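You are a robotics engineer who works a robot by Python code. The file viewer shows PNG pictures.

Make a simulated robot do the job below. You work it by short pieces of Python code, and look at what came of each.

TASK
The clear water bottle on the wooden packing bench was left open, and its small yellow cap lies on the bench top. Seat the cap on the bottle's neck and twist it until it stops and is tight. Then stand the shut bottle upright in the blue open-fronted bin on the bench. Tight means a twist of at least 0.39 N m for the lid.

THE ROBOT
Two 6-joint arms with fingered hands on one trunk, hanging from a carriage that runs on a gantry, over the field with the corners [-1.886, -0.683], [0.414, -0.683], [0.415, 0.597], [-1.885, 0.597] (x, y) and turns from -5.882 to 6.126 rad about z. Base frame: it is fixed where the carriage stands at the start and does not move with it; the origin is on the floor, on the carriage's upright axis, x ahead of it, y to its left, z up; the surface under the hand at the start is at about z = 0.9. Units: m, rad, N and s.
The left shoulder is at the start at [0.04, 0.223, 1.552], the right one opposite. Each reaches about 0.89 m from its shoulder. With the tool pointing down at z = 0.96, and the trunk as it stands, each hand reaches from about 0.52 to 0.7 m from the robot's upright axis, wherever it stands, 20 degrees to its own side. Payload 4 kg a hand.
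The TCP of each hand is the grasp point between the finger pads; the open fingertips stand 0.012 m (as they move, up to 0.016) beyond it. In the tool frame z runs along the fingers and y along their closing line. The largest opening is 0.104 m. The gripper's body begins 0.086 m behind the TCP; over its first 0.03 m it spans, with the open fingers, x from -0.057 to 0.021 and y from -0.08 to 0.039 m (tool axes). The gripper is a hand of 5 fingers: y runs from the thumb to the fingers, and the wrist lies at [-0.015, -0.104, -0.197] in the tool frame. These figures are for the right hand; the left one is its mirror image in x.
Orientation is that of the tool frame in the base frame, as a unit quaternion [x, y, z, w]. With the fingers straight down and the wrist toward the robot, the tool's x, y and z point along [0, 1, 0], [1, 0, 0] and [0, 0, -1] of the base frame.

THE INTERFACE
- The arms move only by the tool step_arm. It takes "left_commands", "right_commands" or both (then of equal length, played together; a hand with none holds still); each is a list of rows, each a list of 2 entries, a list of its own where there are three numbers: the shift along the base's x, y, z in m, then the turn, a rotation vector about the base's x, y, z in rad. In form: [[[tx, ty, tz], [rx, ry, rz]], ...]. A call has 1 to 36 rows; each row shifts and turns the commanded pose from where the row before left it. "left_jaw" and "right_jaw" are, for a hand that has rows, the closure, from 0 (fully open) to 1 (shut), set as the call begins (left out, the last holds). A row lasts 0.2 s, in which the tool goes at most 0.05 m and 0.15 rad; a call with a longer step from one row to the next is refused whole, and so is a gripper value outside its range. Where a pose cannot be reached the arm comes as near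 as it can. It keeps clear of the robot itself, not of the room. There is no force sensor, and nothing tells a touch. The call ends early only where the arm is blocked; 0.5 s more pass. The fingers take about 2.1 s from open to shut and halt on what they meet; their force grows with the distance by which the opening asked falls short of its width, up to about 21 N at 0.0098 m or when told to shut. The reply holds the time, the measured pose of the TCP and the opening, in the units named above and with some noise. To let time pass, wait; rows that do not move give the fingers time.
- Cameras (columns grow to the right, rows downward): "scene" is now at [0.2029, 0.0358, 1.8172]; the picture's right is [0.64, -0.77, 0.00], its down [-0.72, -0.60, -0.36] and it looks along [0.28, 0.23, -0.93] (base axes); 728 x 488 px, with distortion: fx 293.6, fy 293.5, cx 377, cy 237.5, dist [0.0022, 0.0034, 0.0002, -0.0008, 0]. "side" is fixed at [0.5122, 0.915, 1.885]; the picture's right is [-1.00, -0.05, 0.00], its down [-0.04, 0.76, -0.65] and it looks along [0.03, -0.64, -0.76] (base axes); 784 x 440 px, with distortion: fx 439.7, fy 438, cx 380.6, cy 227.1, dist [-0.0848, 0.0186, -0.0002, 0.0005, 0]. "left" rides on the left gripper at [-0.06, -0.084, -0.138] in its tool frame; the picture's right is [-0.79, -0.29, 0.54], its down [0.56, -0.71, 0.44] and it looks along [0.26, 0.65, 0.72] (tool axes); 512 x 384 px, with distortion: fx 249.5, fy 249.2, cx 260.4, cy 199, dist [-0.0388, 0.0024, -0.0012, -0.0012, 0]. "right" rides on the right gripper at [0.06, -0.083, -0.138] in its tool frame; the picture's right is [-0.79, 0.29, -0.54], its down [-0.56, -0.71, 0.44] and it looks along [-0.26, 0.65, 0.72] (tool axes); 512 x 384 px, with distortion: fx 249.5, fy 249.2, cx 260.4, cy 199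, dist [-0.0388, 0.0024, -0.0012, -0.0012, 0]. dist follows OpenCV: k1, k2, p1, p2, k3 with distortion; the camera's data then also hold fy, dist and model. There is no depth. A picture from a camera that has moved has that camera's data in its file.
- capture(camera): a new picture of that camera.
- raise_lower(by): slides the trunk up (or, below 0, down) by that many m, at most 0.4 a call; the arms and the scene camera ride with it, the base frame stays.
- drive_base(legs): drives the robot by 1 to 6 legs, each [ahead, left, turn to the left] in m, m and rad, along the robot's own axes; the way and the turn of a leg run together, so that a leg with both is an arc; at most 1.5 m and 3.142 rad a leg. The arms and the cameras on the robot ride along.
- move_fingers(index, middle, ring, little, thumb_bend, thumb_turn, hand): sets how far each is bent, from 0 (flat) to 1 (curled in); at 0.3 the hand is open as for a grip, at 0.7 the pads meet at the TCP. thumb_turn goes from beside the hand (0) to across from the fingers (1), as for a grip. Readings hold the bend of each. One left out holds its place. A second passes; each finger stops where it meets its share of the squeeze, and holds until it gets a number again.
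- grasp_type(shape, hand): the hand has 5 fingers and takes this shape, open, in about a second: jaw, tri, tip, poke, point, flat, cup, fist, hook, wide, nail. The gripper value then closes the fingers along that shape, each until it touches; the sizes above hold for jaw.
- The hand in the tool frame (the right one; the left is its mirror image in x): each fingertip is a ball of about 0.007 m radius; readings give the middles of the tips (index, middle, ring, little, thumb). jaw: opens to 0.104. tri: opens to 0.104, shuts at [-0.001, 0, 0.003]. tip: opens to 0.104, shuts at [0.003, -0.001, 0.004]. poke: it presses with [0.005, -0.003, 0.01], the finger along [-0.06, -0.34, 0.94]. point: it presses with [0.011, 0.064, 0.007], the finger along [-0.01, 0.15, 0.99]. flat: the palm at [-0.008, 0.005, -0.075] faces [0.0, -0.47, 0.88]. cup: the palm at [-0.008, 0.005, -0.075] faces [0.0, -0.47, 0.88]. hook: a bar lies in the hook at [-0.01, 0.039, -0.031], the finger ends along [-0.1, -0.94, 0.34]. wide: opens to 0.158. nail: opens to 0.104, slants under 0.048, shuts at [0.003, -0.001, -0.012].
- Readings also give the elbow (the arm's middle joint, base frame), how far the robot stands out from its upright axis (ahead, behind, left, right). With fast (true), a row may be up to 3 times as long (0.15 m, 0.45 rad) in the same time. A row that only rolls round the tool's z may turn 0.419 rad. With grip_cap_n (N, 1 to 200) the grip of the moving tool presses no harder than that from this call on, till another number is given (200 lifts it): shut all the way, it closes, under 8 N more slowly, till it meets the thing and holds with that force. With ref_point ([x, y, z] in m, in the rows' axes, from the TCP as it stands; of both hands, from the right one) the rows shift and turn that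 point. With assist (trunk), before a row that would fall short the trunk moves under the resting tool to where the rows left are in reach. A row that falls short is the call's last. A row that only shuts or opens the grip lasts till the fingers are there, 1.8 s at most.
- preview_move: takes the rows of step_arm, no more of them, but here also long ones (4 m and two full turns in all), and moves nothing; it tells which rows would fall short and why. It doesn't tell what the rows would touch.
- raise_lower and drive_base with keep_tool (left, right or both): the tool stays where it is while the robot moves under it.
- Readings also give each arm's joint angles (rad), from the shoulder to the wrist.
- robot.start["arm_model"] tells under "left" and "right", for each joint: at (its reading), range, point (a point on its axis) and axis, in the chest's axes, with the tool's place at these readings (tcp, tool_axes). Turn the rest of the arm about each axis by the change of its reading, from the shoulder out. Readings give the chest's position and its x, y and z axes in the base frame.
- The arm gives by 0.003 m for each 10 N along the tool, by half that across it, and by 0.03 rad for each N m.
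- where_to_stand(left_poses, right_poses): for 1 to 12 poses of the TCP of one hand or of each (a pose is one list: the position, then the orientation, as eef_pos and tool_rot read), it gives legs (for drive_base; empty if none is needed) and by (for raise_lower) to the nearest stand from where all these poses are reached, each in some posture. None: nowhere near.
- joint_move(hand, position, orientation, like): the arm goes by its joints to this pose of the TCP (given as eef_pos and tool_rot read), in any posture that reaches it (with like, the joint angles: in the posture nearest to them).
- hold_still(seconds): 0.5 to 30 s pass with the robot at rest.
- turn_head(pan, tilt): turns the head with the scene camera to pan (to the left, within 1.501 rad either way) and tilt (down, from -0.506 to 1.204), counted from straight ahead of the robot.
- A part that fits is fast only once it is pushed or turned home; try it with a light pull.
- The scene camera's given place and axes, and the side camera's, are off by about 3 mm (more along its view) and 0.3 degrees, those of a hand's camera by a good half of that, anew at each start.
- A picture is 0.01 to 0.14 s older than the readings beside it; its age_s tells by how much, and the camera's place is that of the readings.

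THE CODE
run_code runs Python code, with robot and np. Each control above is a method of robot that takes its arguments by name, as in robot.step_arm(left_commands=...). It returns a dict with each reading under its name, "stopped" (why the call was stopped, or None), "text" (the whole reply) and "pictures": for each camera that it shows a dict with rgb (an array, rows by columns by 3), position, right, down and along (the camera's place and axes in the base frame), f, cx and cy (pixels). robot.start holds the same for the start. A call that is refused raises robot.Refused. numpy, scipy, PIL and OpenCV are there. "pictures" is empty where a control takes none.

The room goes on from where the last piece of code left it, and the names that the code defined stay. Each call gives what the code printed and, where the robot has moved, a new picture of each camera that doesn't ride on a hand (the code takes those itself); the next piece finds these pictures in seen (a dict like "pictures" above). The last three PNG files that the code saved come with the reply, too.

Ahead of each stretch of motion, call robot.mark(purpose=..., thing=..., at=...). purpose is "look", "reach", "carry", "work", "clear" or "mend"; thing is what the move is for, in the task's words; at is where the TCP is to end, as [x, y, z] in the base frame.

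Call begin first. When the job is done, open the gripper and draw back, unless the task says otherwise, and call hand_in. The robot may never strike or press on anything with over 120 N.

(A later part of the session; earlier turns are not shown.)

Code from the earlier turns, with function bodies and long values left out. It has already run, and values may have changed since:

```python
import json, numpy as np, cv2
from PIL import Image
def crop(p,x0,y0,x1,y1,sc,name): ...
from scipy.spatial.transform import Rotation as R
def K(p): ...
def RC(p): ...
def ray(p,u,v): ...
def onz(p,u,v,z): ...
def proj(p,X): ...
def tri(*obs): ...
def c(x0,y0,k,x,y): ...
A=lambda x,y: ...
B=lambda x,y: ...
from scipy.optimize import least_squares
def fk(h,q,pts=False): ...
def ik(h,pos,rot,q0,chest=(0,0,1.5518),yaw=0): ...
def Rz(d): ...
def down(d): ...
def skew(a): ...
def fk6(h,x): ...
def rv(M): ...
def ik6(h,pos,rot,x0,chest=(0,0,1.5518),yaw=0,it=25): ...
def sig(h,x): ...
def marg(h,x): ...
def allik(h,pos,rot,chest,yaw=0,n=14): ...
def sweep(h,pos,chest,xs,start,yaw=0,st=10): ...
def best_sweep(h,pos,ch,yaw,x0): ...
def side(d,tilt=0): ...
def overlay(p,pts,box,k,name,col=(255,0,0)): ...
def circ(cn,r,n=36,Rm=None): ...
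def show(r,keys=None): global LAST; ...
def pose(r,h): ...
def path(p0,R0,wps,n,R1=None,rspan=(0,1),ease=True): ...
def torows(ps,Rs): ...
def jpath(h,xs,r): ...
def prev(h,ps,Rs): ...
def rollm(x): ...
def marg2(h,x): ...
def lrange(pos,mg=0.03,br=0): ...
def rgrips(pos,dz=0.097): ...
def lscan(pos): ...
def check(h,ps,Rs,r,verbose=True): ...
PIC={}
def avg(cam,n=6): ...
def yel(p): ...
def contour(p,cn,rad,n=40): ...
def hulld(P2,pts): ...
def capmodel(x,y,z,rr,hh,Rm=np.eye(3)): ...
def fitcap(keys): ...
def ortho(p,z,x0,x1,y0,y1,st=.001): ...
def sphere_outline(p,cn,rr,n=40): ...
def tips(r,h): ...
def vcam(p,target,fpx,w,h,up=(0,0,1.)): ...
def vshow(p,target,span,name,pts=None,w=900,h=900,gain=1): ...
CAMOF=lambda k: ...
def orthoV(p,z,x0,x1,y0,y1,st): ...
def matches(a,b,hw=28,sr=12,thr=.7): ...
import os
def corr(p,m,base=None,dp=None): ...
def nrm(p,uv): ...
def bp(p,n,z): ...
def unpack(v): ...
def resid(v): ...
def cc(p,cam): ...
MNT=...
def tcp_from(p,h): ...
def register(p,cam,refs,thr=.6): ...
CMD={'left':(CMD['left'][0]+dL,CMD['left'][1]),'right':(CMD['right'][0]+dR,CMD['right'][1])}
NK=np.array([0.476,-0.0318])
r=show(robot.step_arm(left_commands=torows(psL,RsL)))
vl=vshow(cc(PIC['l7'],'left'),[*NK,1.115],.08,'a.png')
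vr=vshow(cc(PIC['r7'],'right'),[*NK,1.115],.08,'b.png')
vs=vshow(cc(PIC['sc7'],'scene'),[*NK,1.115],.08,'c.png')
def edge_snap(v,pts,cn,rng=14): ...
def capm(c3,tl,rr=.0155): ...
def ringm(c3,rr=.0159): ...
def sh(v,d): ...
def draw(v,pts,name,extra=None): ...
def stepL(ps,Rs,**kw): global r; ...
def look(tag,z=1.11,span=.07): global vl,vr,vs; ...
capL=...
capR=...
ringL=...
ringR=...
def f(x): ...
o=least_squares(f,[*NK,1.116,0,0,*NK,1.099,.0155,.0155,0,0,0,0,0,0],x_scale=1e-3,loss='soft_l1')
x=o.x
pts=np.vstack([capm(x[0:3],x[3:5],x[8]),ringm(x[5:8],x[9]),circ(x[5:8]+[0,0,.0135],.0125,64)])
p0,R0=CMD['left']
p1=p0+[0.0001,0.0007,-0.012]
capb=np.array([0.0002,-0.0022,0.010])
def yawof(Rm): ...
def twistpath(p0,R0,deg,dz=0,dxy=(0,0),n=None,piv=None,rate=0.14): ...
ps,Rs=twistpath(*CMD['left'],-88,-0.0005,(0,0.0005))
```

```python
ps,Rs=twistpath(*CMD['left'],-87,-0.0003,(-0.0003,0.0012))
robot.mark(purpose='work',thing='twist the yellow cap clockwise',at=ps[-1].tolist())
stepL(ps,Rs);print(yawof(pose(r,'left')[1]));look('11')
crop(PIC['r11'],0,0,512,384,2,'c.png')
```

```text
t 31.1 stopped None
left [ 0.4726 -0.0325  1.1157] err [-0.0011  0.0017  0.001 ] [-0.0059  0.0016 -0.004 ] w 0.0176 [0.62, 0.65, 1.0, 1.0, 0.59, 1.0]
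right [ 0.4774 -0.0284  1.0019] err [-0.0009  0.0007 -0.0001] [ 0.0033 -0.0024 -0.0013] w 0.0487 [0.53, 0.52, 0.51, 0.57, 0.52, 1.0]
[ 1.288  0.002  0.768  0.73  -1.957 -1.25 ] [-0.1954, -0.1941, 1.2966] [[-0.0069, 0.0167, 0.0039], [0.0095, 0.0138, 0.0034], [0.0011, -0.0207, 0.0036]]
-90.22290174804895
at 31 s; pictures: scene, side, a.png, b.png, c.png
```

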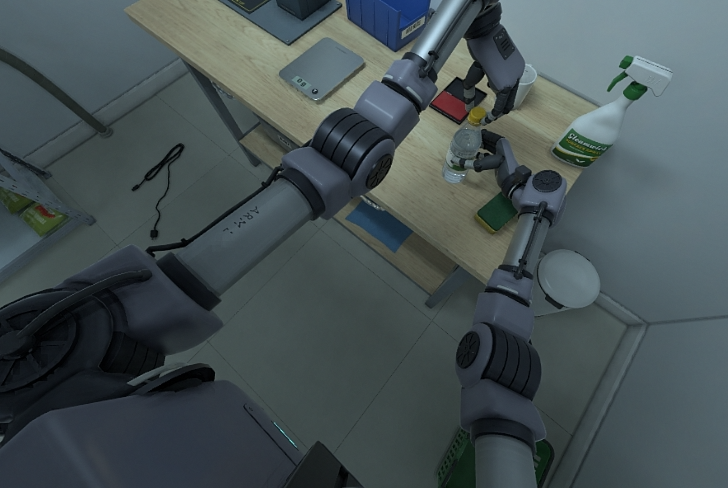

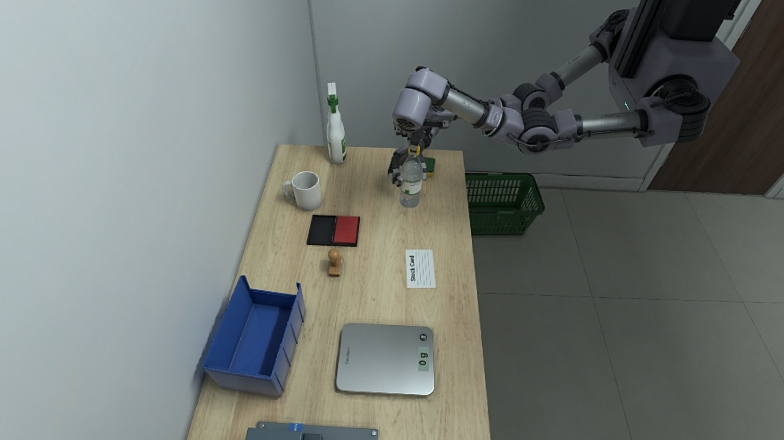

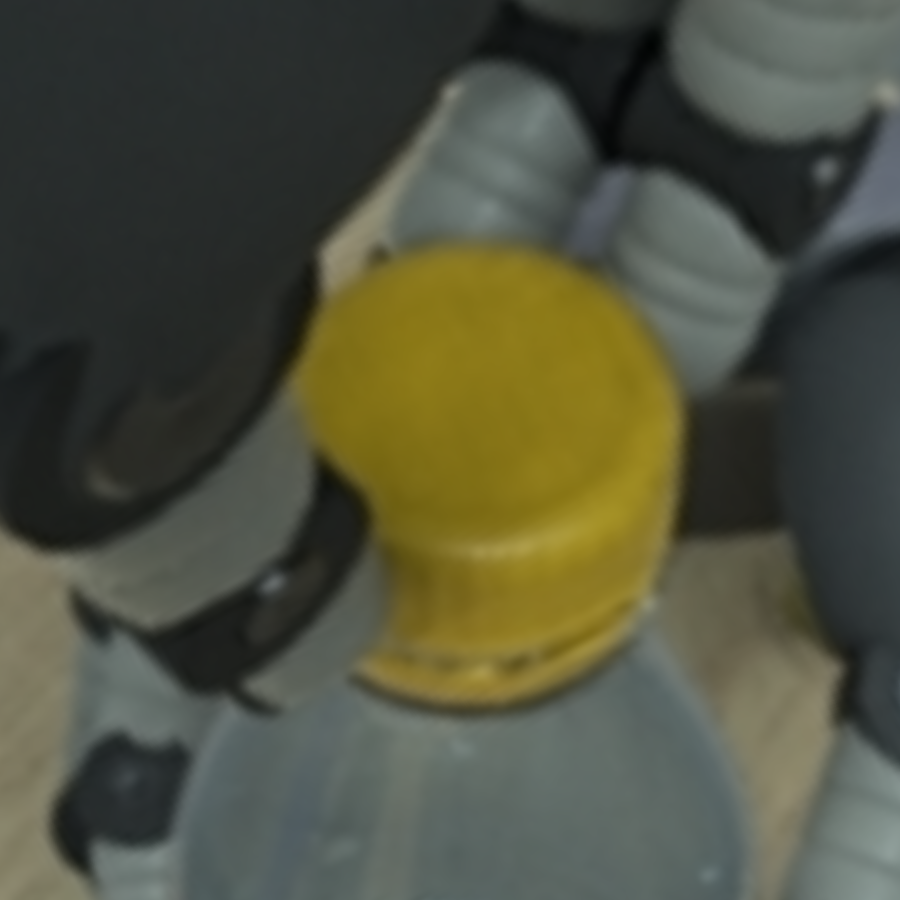

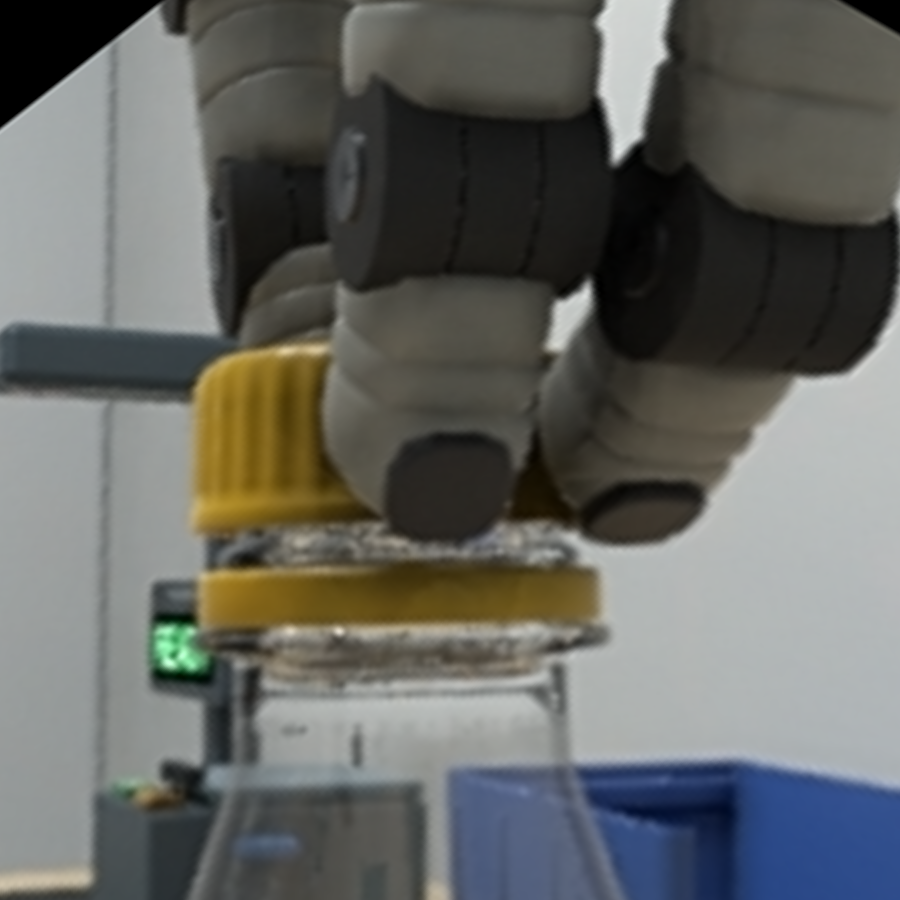

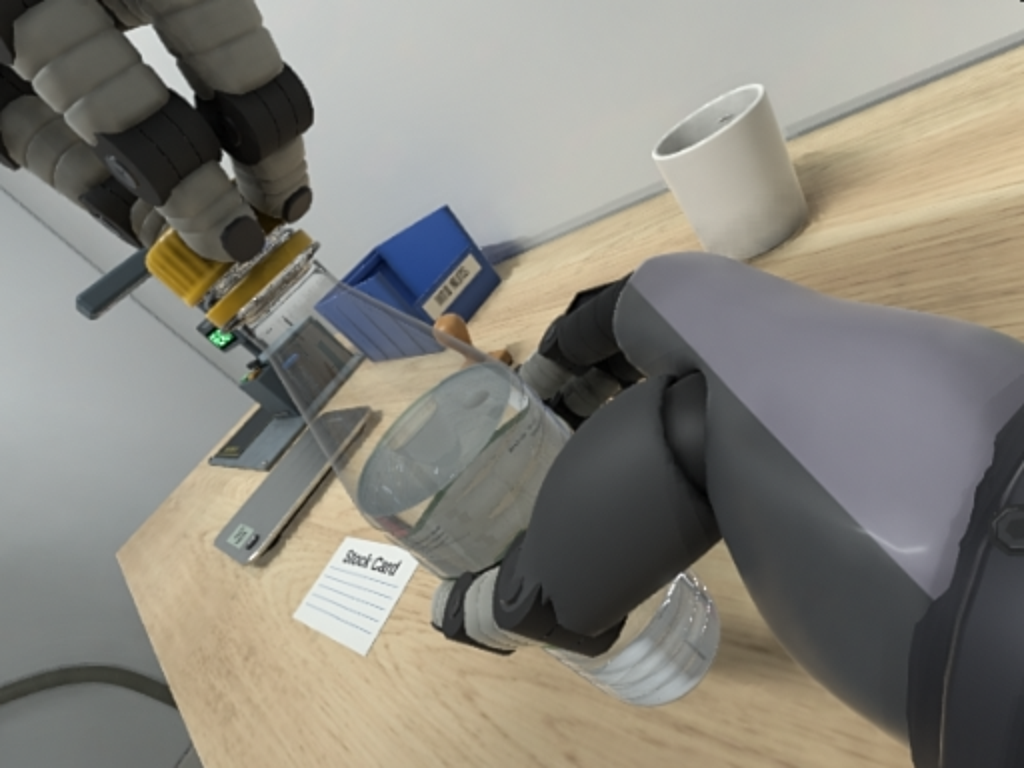

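```python
robot.mark(purpose='work',thing='regrip the yellow cap for the next twist',at=[0.475,-0.031,1.1152])
p0,R0=CMD['left']
stepL([p0,p0],[R0,R0],left_jaw=0.5)
def rewind(p1,yaw1,n=None):
    p0,R0=CMD['left'];y0=yawof(R0);tilt=rv(R0@down(y0).T)
    n=n or int(np.ceil(abs(np.radians(yaw1-y0))/0.147))+1
    w=np.ones(n);w[0]=w[-1]=0.5;u=np.r_[0,np.cumsum(w)/w.sum()]
    return np.array([p0+(np.array(p1)-p0)*a for a in u]),[R.from_rotvec(tilt*(1-a)).as_matrix()@down(y0+(yaw1-y0)*a) for a in u]
ps,Rs=rewind([0.4745,-0.0312,1.1152],89);check('left',ps,Rs,r,False)
pv=robot.preview_move(left_commands=torows(ps,Rs))['text'];print(pv)
if r['left_gripper_width']>0.045 and pv.startswith('every'): stepL(ps,Rs)
look('12',span=.08)
```

```text
t 32.8 stopped None
left [ 0.4727 -0.0334  1.1145] err [-0.001   0.0008 -0.0002] [ 0.0022  0.0037 -0.002 ] w 0.0523 [0.5, 0.5, 0.95, 0.96, 0.5, 1.0]
right [ 0.4762 -0.0293  1.0028] err [-0.0021 -0.0002  0.0008] [ 0.0021 -0.0014 -0.0004] w 0.0479 [0.53, 0.51, 0.51, 0.57, 0.55, 0.99]
[ 1.285  0.002  0.773  0.726 -1.958 -1.248] [-0.1956, -0.1941, 1.2966] [[-0.0078, 0.0322, 0.0045], [0.0107, 0.0344, 0.0031], [0.0004, -0.0347, 0.0033]]
left max step 0.0001 0.142
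every row is in reach
left fingertips at the last pose, as now bent (base frame): [[0.482, 0.001, 1.111], [0.464, 0.003, 1.111], [0.447, -0.038, 1.171], [0.431, -0.04, 1.177], [0.473, -0.067, 1.112]]
t 37.9 stopped None
left [ 0.4728 -0.0324  1.1126] err [-0.0017 -0.0012 -0.0026] [ 0.006  -0.0021  0.0015] w 0.0523 [0.5, 0.5, 0.95, 0.96, 0.5, 1.0]
right [ 0.4762 -0.0292  1.0029] err [-0.0021 -0.0001  0.0009] [ 0.0006  0.0012 -0.0017] w 0.0485 [0.53, 0.51, 0.51, 0.57, 0.53, 1.0]
[ 1.248 -0.351  0.567 -0.789 -1.951  1.641] [-0.1957, -0.1941, 1.2966] [[-0.0078, 0.0322, 0.0045], [0.0103, 0.0337, 0.0043], [0.0004, -0.0347, 0.0033]]
at 38 s; pictures: scene, side, a.png, b.png, c.png
```

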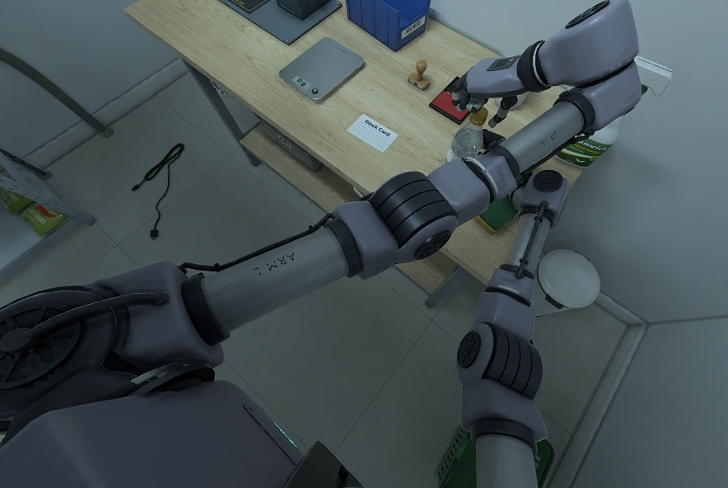

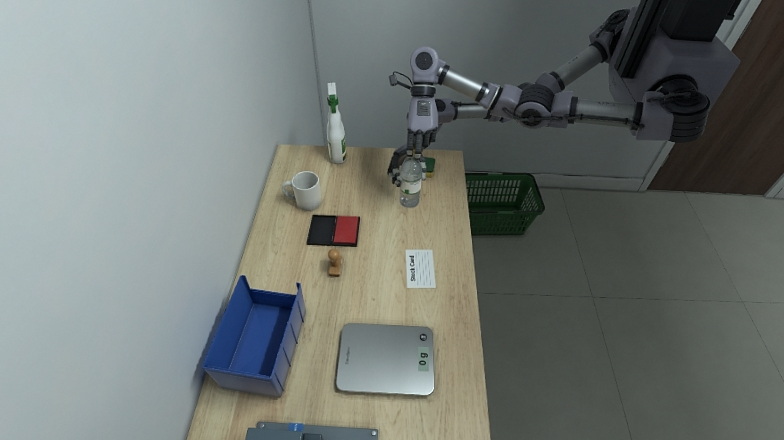

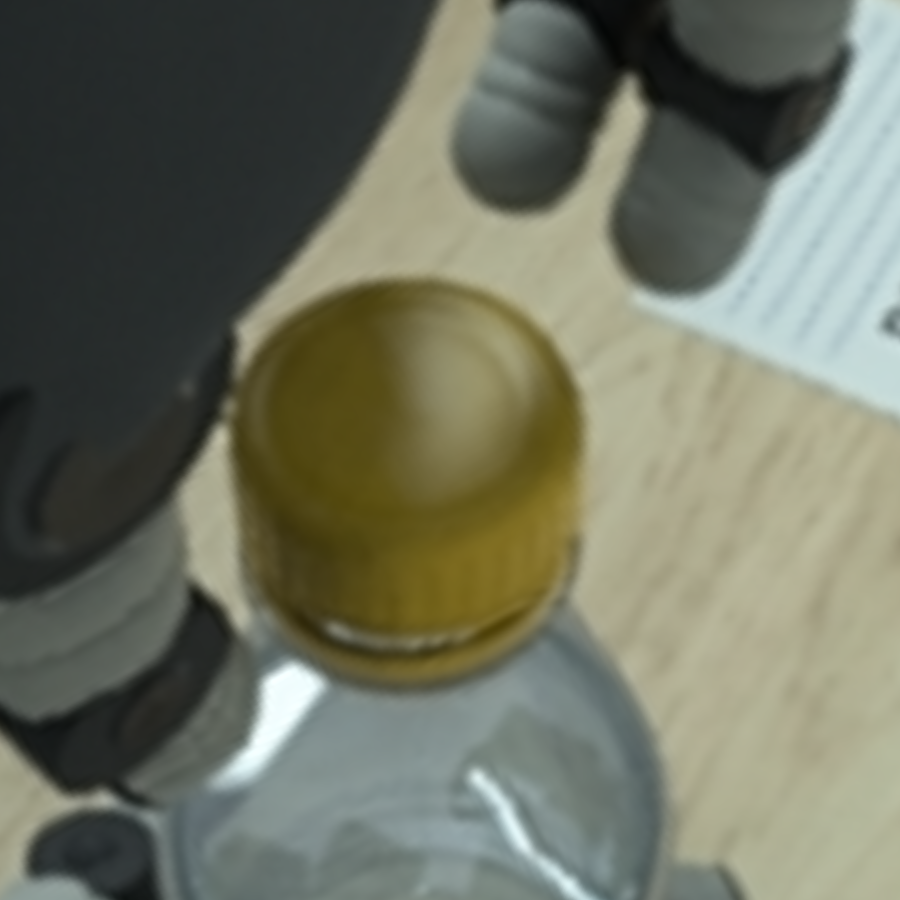

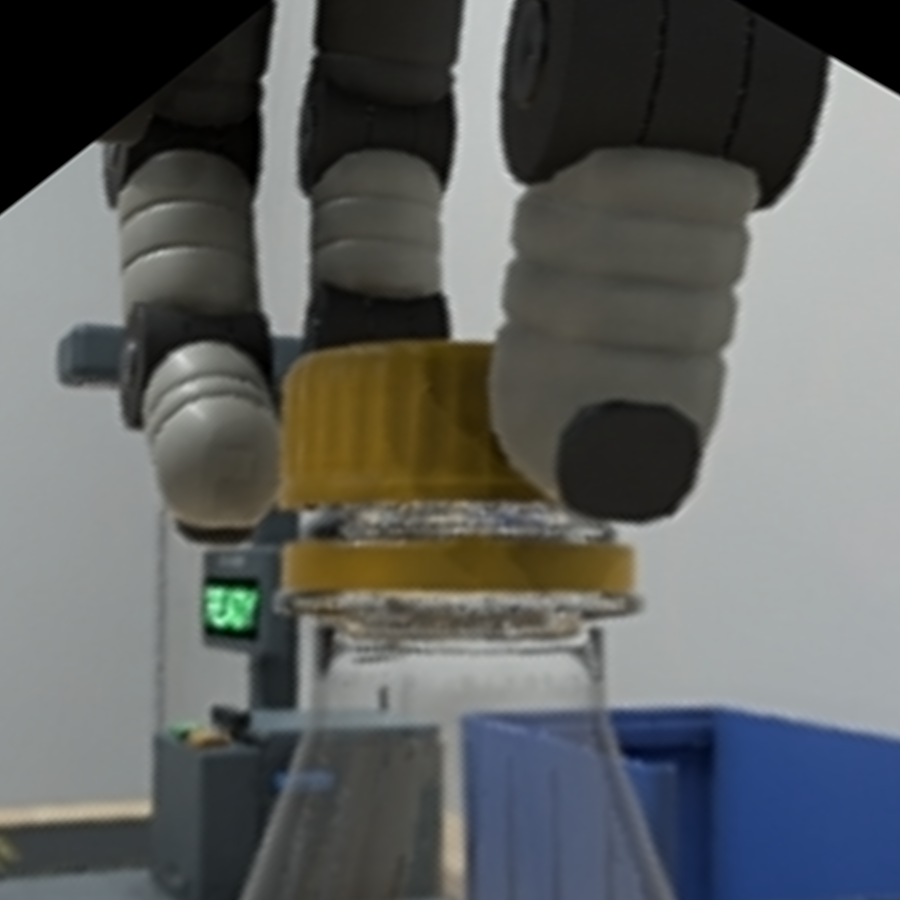

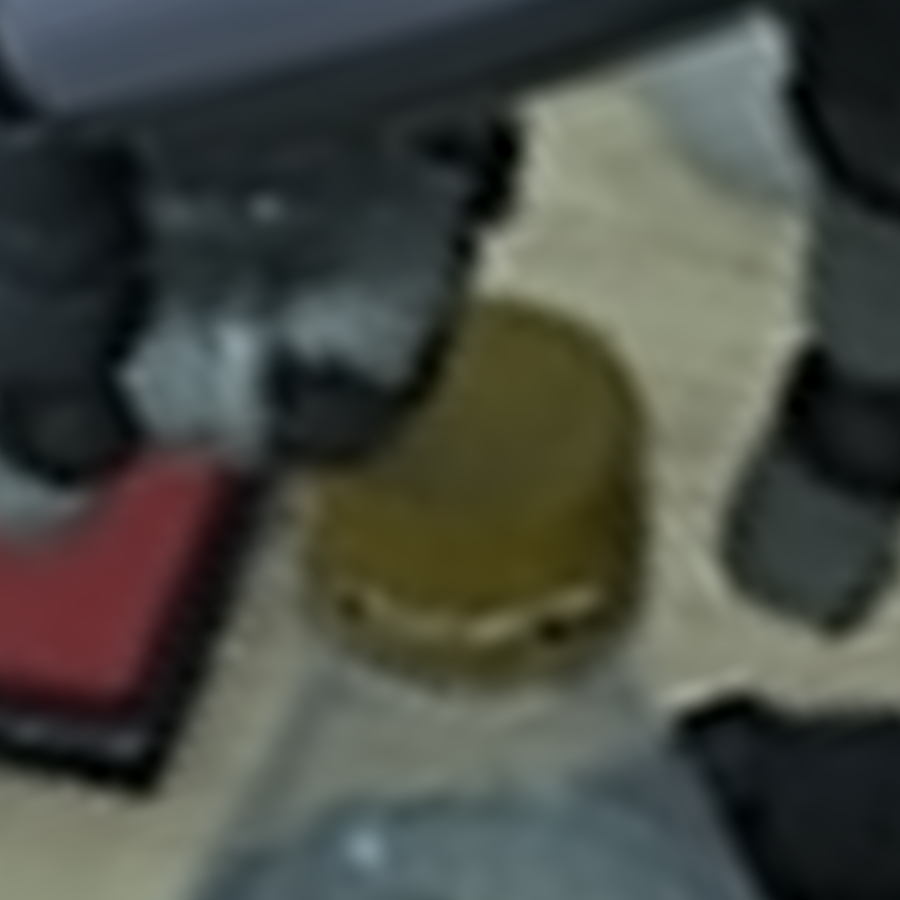

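```python
def toolcam(p,h):
    q=dict(p);q['position']=MNT[h][0].copy();q['right'],q['down'],q['along']=MNT[h][1];return cc(q,h)
def cap_in_tool(p,zb=None,name=None):
    q=toolcam(p,'left');Y=yel(p);a=np.asarray(p['rgb'],float)
    ct=contour(q,[0,-0.002,0.003],.017,72)
    # keep the outline that is not bounded by the thumb or the ring
    u0=ct.mean(0);ang=np.degrees(np.arctan2(ct[:,1]-u0[1],ct[:,0]-u0[0]));keep=(ang<-5)&(ang>-165)
    Rm=np.diag([1,-1,-1.])
    def model(x):
        b=np.array([x[0],x[1],zb]);return np.vstack([circ(b,.0156,64),circ(b-[0,0,.0105],.0153,64),circ(b-[0,0,.0122],.014,64)])
    o=least_squares(lambda x:hulld(proj(q,model(x)),ct[keep]),[0,-.002],x_scale=1e-3,loss='soft_l1',f_scale=.4)
    if name: overlay(q,model(o.x),(225,215,315,305),7,name)
    return o.x,np.sqrt(np.mean(o.fun**2))
print('9',cap_in_tool(PIC['l9'],0.0105),'10',cap_in_tool(PIC['l10'],0.0105),'11',cap_in_tool(PIC['l11'],0.0105,'a.png'),'12',cap_in_tool(PIC['l12'],0.009,'b.png'),cap_in_tool(PIC['l12'],0.0105))
```

```text
9 (array([ 0.001 , -0.0017]), np.float64(3.545290989076028)) 10 (array([ 0.0007, -0.0023]), np.float64(1.0118312507376679)) 11 (array([ 0.0002, -0.0022]), np.float64(0.7580292764042135)) 12 (array([ 0.0002, -0.003 ]), np.float64(5.065823362035996)) (array([ 0.0007, -0.0019]), np.float64(5.085076118526452))
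at 38 s; pictures: a.png, b.png
```

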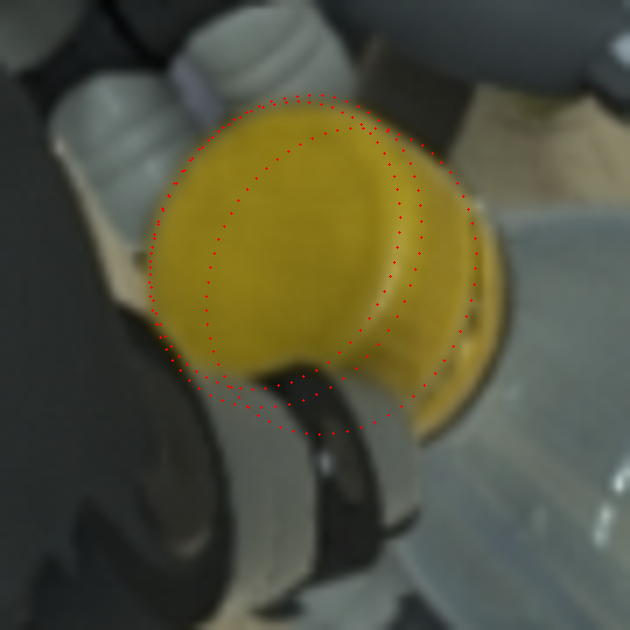

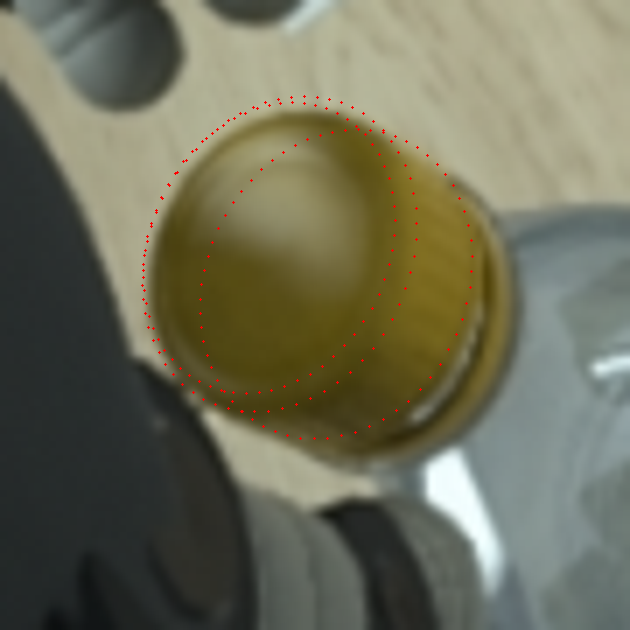

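```python
p0,R0=CMD['left'];p1=p0+[0.0005,-0.0008,-0.0003]
robot.mark(purpose='work',thing='twist the yellow cap clockwise',at=[0.477,-0.034,1.1135])
stepL([p0,p1,p1,p1,p1],[R0]*5,left_jaw=1)
PIC['r13']=avg('right',4)
ps,Rs=twistpath(*CMD['left'],-120,-0.0015,(0.0,-0.0003))
stepL(ps,Rs);print(yawof(pose(r,'left')[1]));look('14')
vshow(cc(PIC['r13'],'right'),[*NK,1.11],.07,'c.png');
```

```text
t 40.2 stopped None
left [ 0.4746 -0.0316  1.1134] err [-0.0004  0.0004 -0.0015] [ 0.006  -0.0021 -0.0005] w 0.0225 [0.63, 0.66, 1.0, 1.0, 0.58, 1.0]
right [ 0.4763 -0.0292  1.003 ] err [-0.002  -0.0001  0.001 ] [ 0.0006  0.0012 -0.0017] w 0.0485 [0.53, 0.51, 0.51, 0.57, 0.53, 1.0]
[ 1.246 -0.353  0.569 -0.791 -1.951  1.639] [-0.1956, -0.1941, 1.2966] [[-0.0066, 0.017, 0.0032], [0.0095, 0.0126, 0.0026], [0.0017, -0.0238, 0.0027]]
t 43.9 stopped None
left [ 0.477  -0.0345  1.1129] err [ 0.0005  0.0013 -0.0005] [-0.004  -0.0092  0.0058] w 0.0135 [0.61, 0.72, 1.0, 1.0, 0.62, 1.0]
right [ 0.4774 -0.0316  1.0026] err [-0.0009 -0.0025  0.0006] [ 0.0022 -0.0098 -0.0082] w 0.049 [0.54, 0.53, 0.52, 0.58, 0.52, 1.0]
[ 0.955 -0.127  1.412  0.199 -1.768 -0.353] [-0.1954, -0.1944, 1.2966] [[-0.0071, 0.0183, 0.0051], [0.0107, 0.0032, 0.0006], [0.0049, -0.014, 0.0008]]
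-30.666925904603907
at 44 s; pictures: scene, side, a.png, b.png, c.png
```

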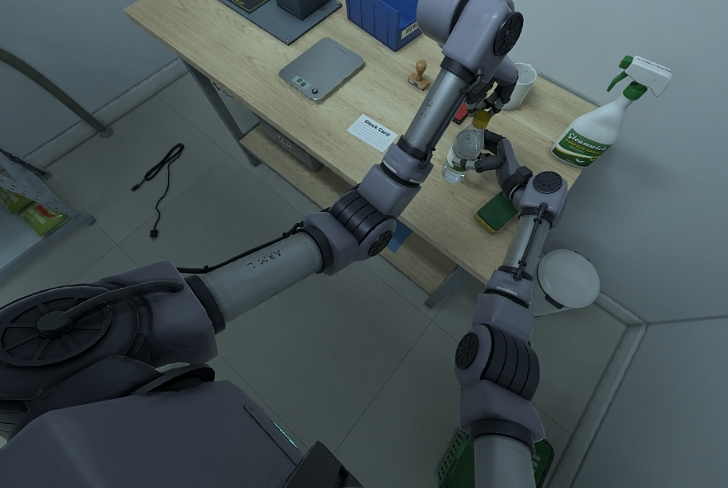

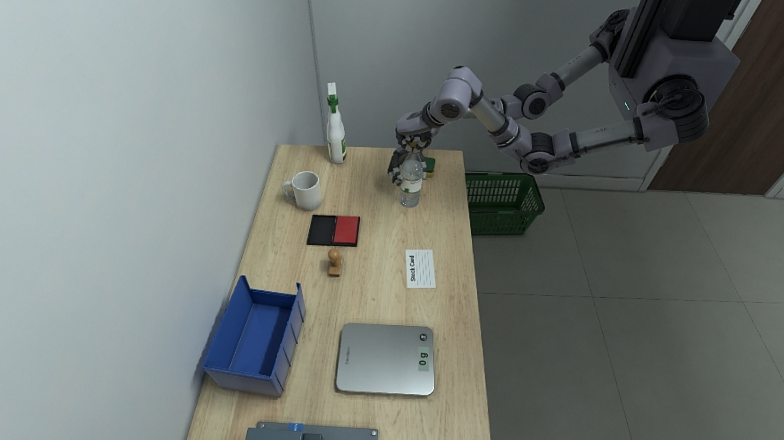

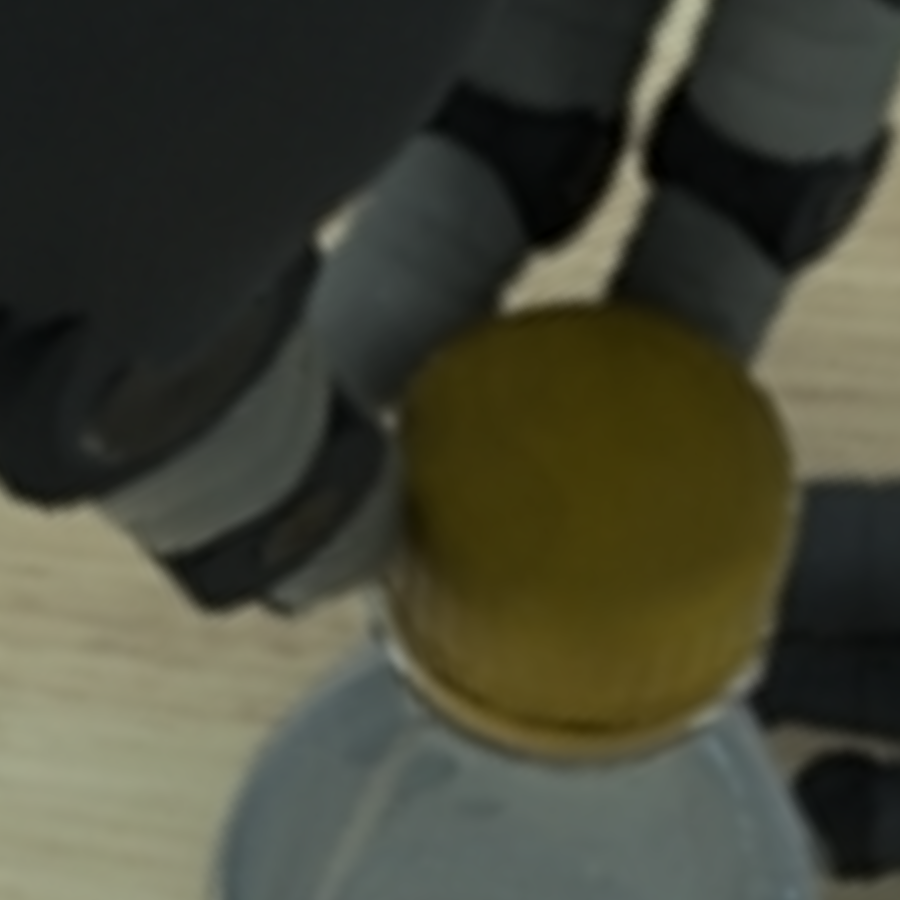

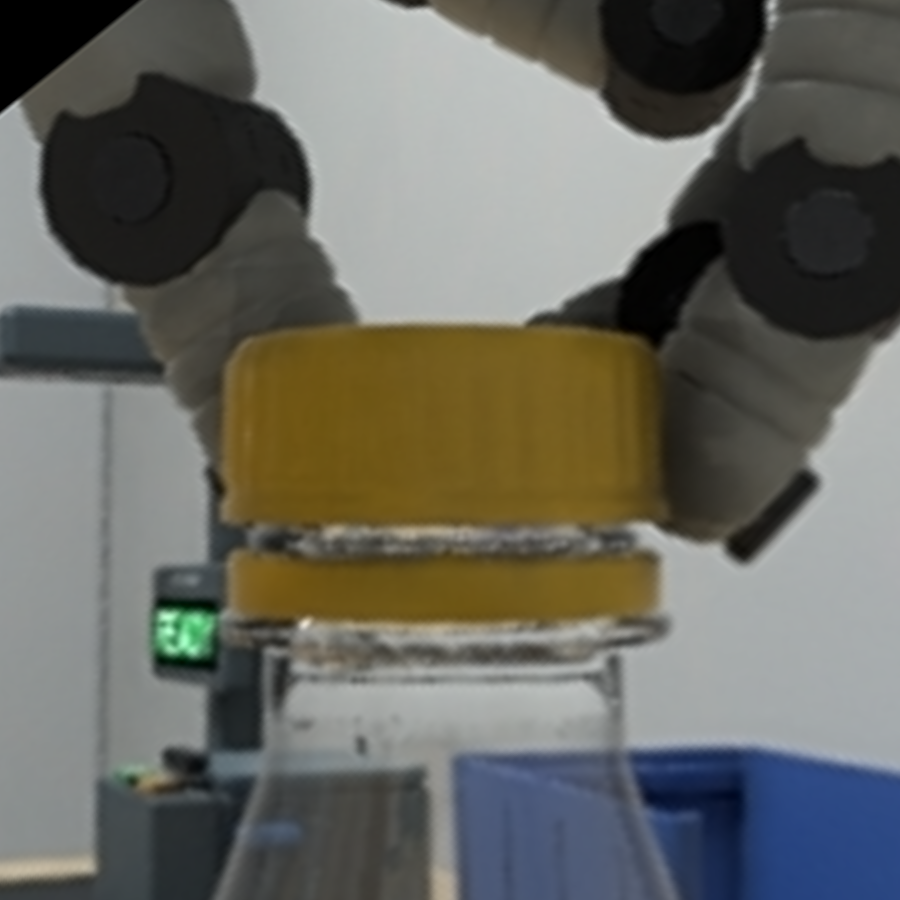

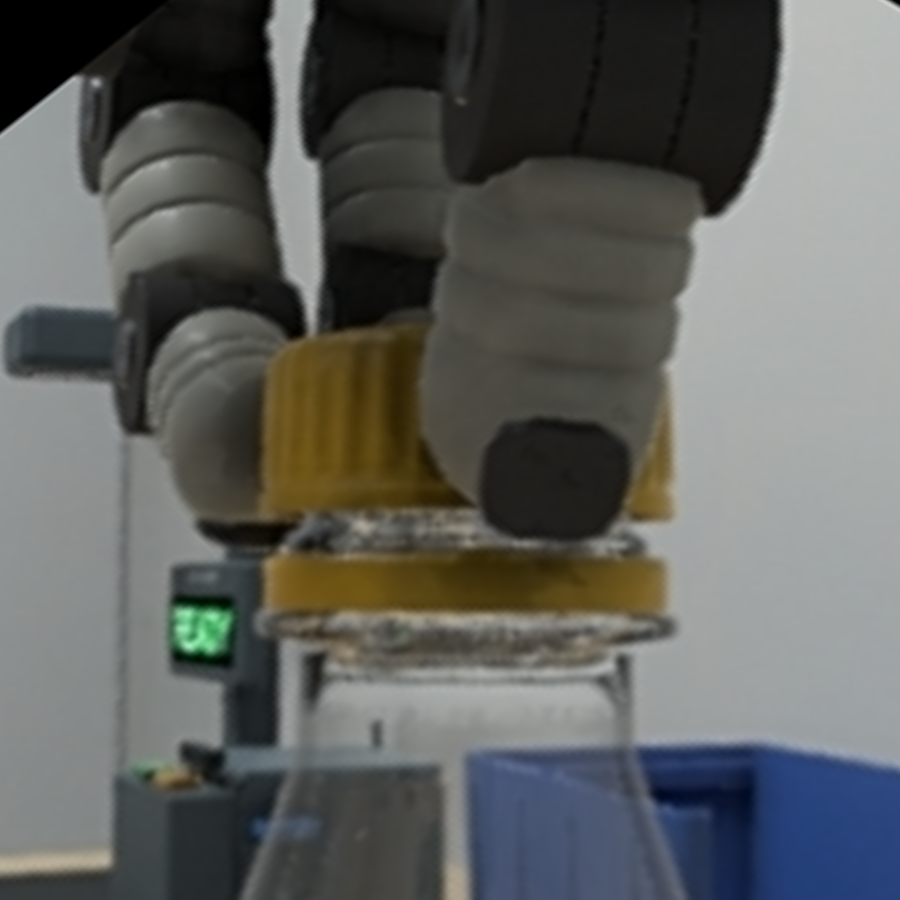

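```python
def gray(p): return np.asarray(p['rgb'],np.float32).mean(2)
def bgmask():
    m=np.zeros((384,512),np.uint8)
    cv2.fillPoly(m,[np.array([(175,20),(505,5),(505,150),(400,125),(325,120),(280,155),(240,150),(200,130),(175,120)])],255)
    cv2.fillPoly(m,[np.array([(5,165),(60,170),(110,200),(140,215),(160,270),(205,280),(200,340),(260,380),(70,380),(5,300)])],255)
    return m
def relpose_right(a,b,verbose=True):
    # small motion of the right camera from the background (bench plane, wall and things on it)
    ga,gb=[cv2.GaussianBlur(np.log(gray(p)+8),(0,0),.8) for p in(a,b)];hp=lambda g:((g-cv2.GaussianBlur(g,(0,0),6))*260+128).clip(0,255).astype(np.uint8)
    ga,gb=hp(ga),hp(gb);P=cv2.goodFeaturesToTrack(ga,150,0.02,7,mask=bgmask(),blockSize=7)
    Q,st,er=cv2.calcOpticalFlowPyrLK(ga,gb,P,None,winSize=(15,15),maxLevel=2,criteria=(3,50,.001));ok=st[:,0]==1;P,Q=P[ok,0],Q[ok,0]
    ca=cc(a,'right');n=nrm(ca,P)@RC(ca);o=ca['position']
    tt=np.minimum(np.where(n[:,2]<-1e-3,(0.9-o[2])/np.minimum(n[:,2],-1e-3),9),np.where(n[:,0]>1e-3,(0.93-o[0])/np.maximum(n[:,0],1e-3),9));tt=np.minimum(tt,1.1/np.linalg.norm(n,axis=1))
    X=o+n*tt[:,None]
    f=lambda d:np.r_[(proj(corr(ca,np.zeros(6),dp=d),X)-Q).ravel()/.15,d[:3]/.01]
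    s_=least_squares(f,np.zeros(6),x_scale=1e-3,loss='cauchy');sd_=np.sqrt(np.diag(np.linalg.inv(s_.jac.T@s_.jac)))
    if verbose: print('n',len(P),'shift',s_.x[:3],'rot',s_.x[3:],'sd',sd_[3:],'med',np.median(np.abs(s_.fun))*.15)
    return s_.x
for k in('r7','r9','r10','r11','r12','r14'): print(k,end=' ');relpose_right(PIC['r13'],PIC[k])
def unwrap(p,cn,rad=.0153,z=(1.104,1.116),a=(-70,70),sc=8):
    d=p['position'][:2]-np.array(cn);a0=np.arctan2(d[1],d[0]);A_=np.radians(np.arange(a[0],a[1],1/sc));Zs=np.arange(z[1],z[0],-.0001)
    AA,ZZ=np.meshgrid(a0+A_,Zs);uv=proj(p,np.c_[cn[0]+rad*np.cos(AA).ravel(),cn[1]+rad*np.sin(AA).ravel(),ZZ.ravel()]).reshape(*AA.shape,2).astype(np.float32)
    return cv2.remap(np.asarray(p['rgb'],np.float32),uv[...,0],uv[...,1],cv2.INTER_CUBIC)
PIC['r14']=avg('right',12);PIC['sd14']=avg('side',6)
Image.fromarray(np.hstack([PIC[k]['rgb'][60:380,60:380] for k in('r13','r14')]).clip(0,255).astype(np.uint8)).resize((1600,800),Image.BICUBIC).save('a.png')
pts=np.vstack([circ([*NK,z],r_,60) for z,r_ in((.905,.03),(1.035,.032),(1.099,.016))]);tiles=[]
for k,cam in(('sc12','scene'),('sc14','scene'),('sd6','side'),('sd14','side')):
    vshow(cc(PIC[k],cam),[*NK,1.0],.08,'t.png',pts,w=350,h=1000);tiles.append(np.array(Image.open('t.png')))
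Image.fromarray(np.hstack(tiles)).save('b.png');os.remove('t.png')
```

```text
r7 n 44 shift [ 0.0001 -0.0001 -0.0002] rot [ 0.0024 -0.0003  0.0014] sd [0.0003 0.0003 0.0003] med 0.027709785054298667
r9 n 44 shift [ 0.0003 -0.     -0.0002] rot [0.002  0.0003 0.0015] sd [0.0003 0.0003 0.0003] med 0.03572368340928733
r10 n 44 shift [-0.0002  0.0001 -0.0003] rot [ 0.0019 -0.0009 -0.0005] sd [0.0003 0.0003 0.0003] med 0.03103774000356907
r11 n 44 shift [-0.0008  0.0014 -0.0003] rot [ 0.0023 -0.0025  0.0005] sd [0.0004 0.0004 0.0003] med 0.058170434849444064
r12 n 44 shift [-0.0002  0.0002 -0.0001] rot [ 0.0001  0.0001 -0.0002] sd [0.0003 0.0003 0.0003] med 0.016547207750818416
r14 n 44 shift [-0.0012 -0.0019  0.0005] rot [ 0.0019 -0.0075 -0.0064] sd [0.0004 0.0004 0.0003] med 0.05243328244344526
at 44 s; pictures: a.png, b.png
```

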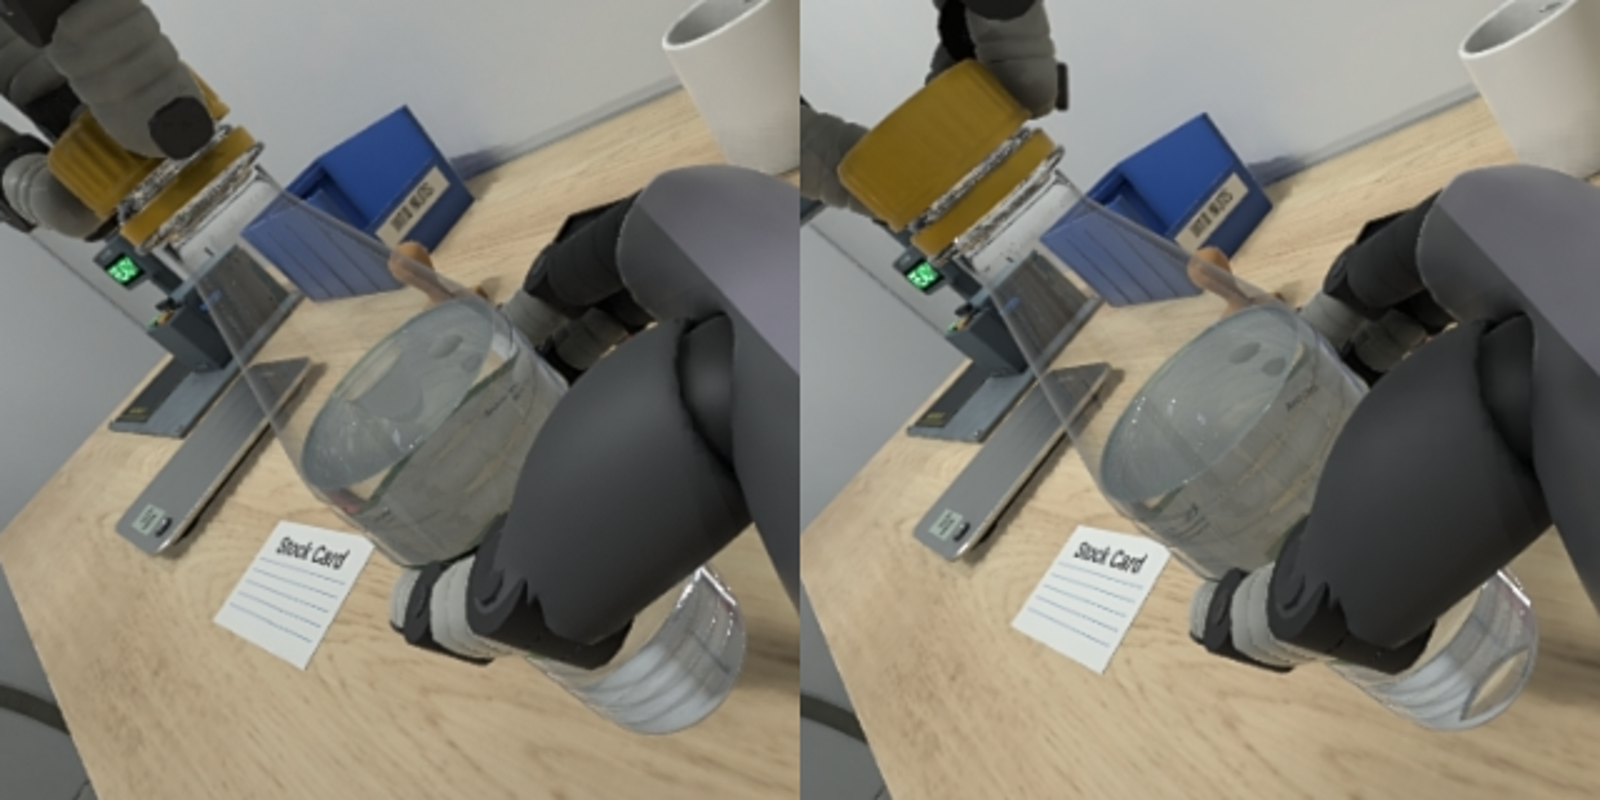

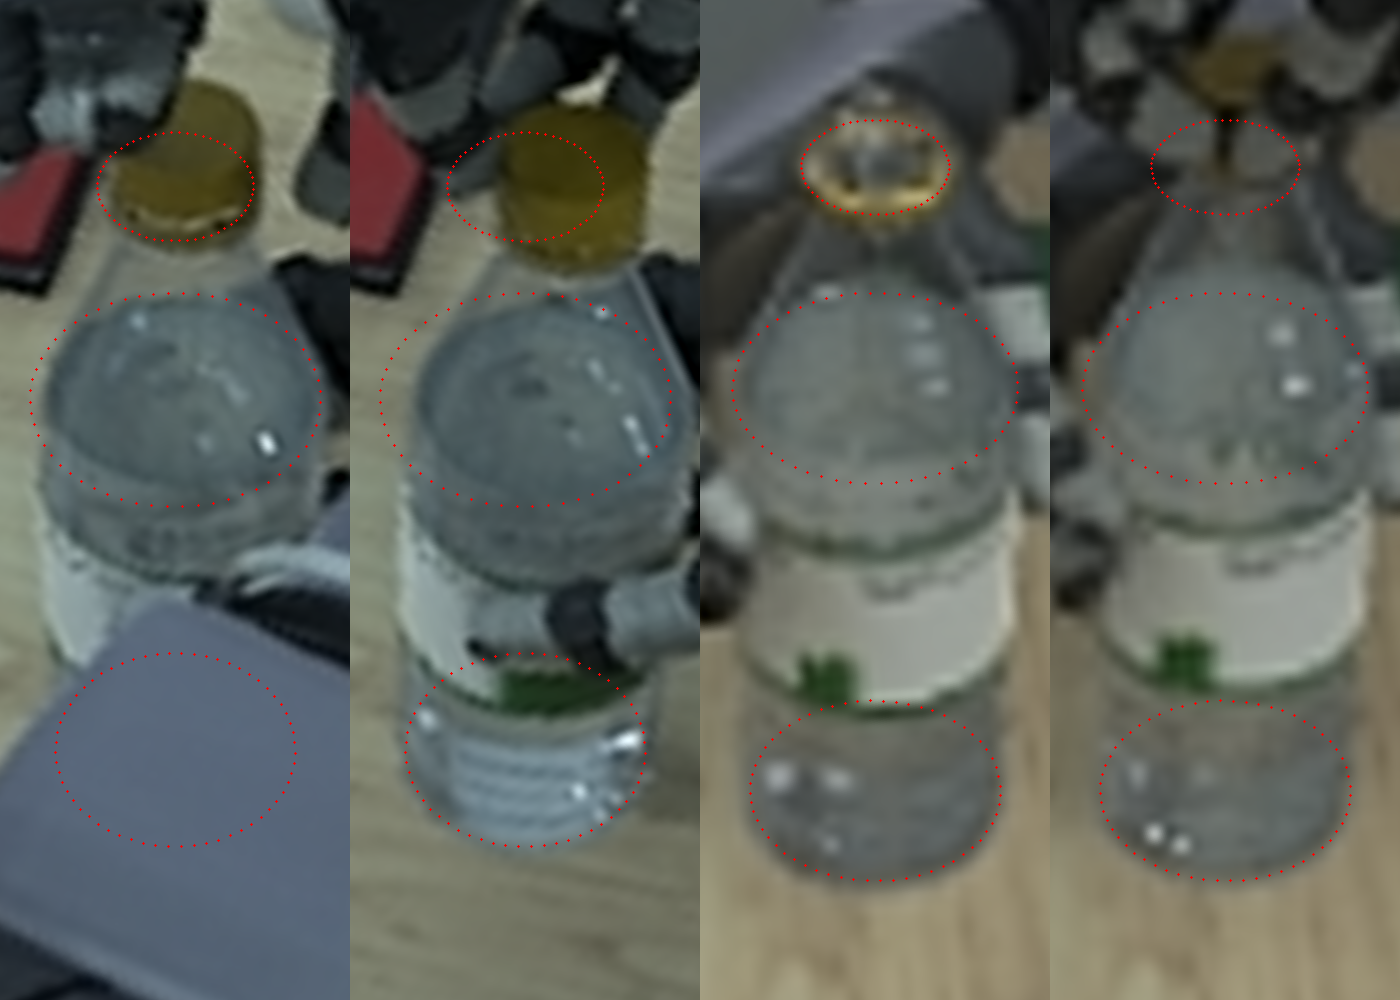

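```python
robot.mark(purpose='mend',thing='regrip the yellow cap, which rolled off-centre in the fingers',at=CMD['left'][0].tolist())
p0,R0=CMD['left']
stepL([p0,p0],[R0,R0],left_jaw=0.5)
look('15',span=.08);PIC['r15']=avg('right',12);PIC['sd15']=avg('side',6)
relpose_right(PIC['r13'],PIC['r15'])
pts=np.vstack([circ([*NK,z],r_,60) for z,r_ in((.905,.03),(1.035,.032),(1.099,.016))]);tiles=[]
for k,cam in(('sc12','scene'),('sc15','scene'),('sd6','side'),('sd15','side')):
    vshow(cc(PIC[k],cam),[*NK,1.0],.08,'t.png',pts,w=350,h=1000);tiles.append(np.array(Image.open('t.png')))
Image.fromarray(np.hstack(tiles)).save('c.png');os.remove('t.png');print(r['right_fingertips'])
```

```text
t 45.8 stopped None
left [ 0.475  -0.0356  1.1137] err [-0.0015  0.0002  0.0003] [-0.0055  0.0015  0.0041] w 0.0523 [0.5, 0.5, 0.95, 0.96, 0.5, 1.0]
right [ 0.4782 -0.0297  1.0017] err [-0.0001 -0.0006 -0.0003] [ 0.0021 -0.0014 -0.0004] w 0.0482 [0.52, 0.51, 0.5, 0.57, 0.54, 0.99]
[ 0.955 -0.129  1.412  0.199 -1.775 -0.351] [-0.1955, -0.1941, 1.2966] [[-0.0096, 0.0329, 0.0041], [0.0102, 0.0323, 0.0048], [-0.0008, -0.0341, 0.0036]]
n 44 shift [ 0.0001  0.0002 -0.0001] rot [-0.     -0.004   0.0012] sd [0.0003 0.0003 0.0003] med 0.0347156969489788
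[[0.007, 0.0302, 0.0037], [-0.0098, 0.0319, 0.0038], [-0.0289, 0.0334, 0.0016], [-0.0481, 0.0243, -0.0121], [0.0004, -0.0372, 0.0036]]
at 46 s; pictures: scene, side, a.png, b.png, c.png
```

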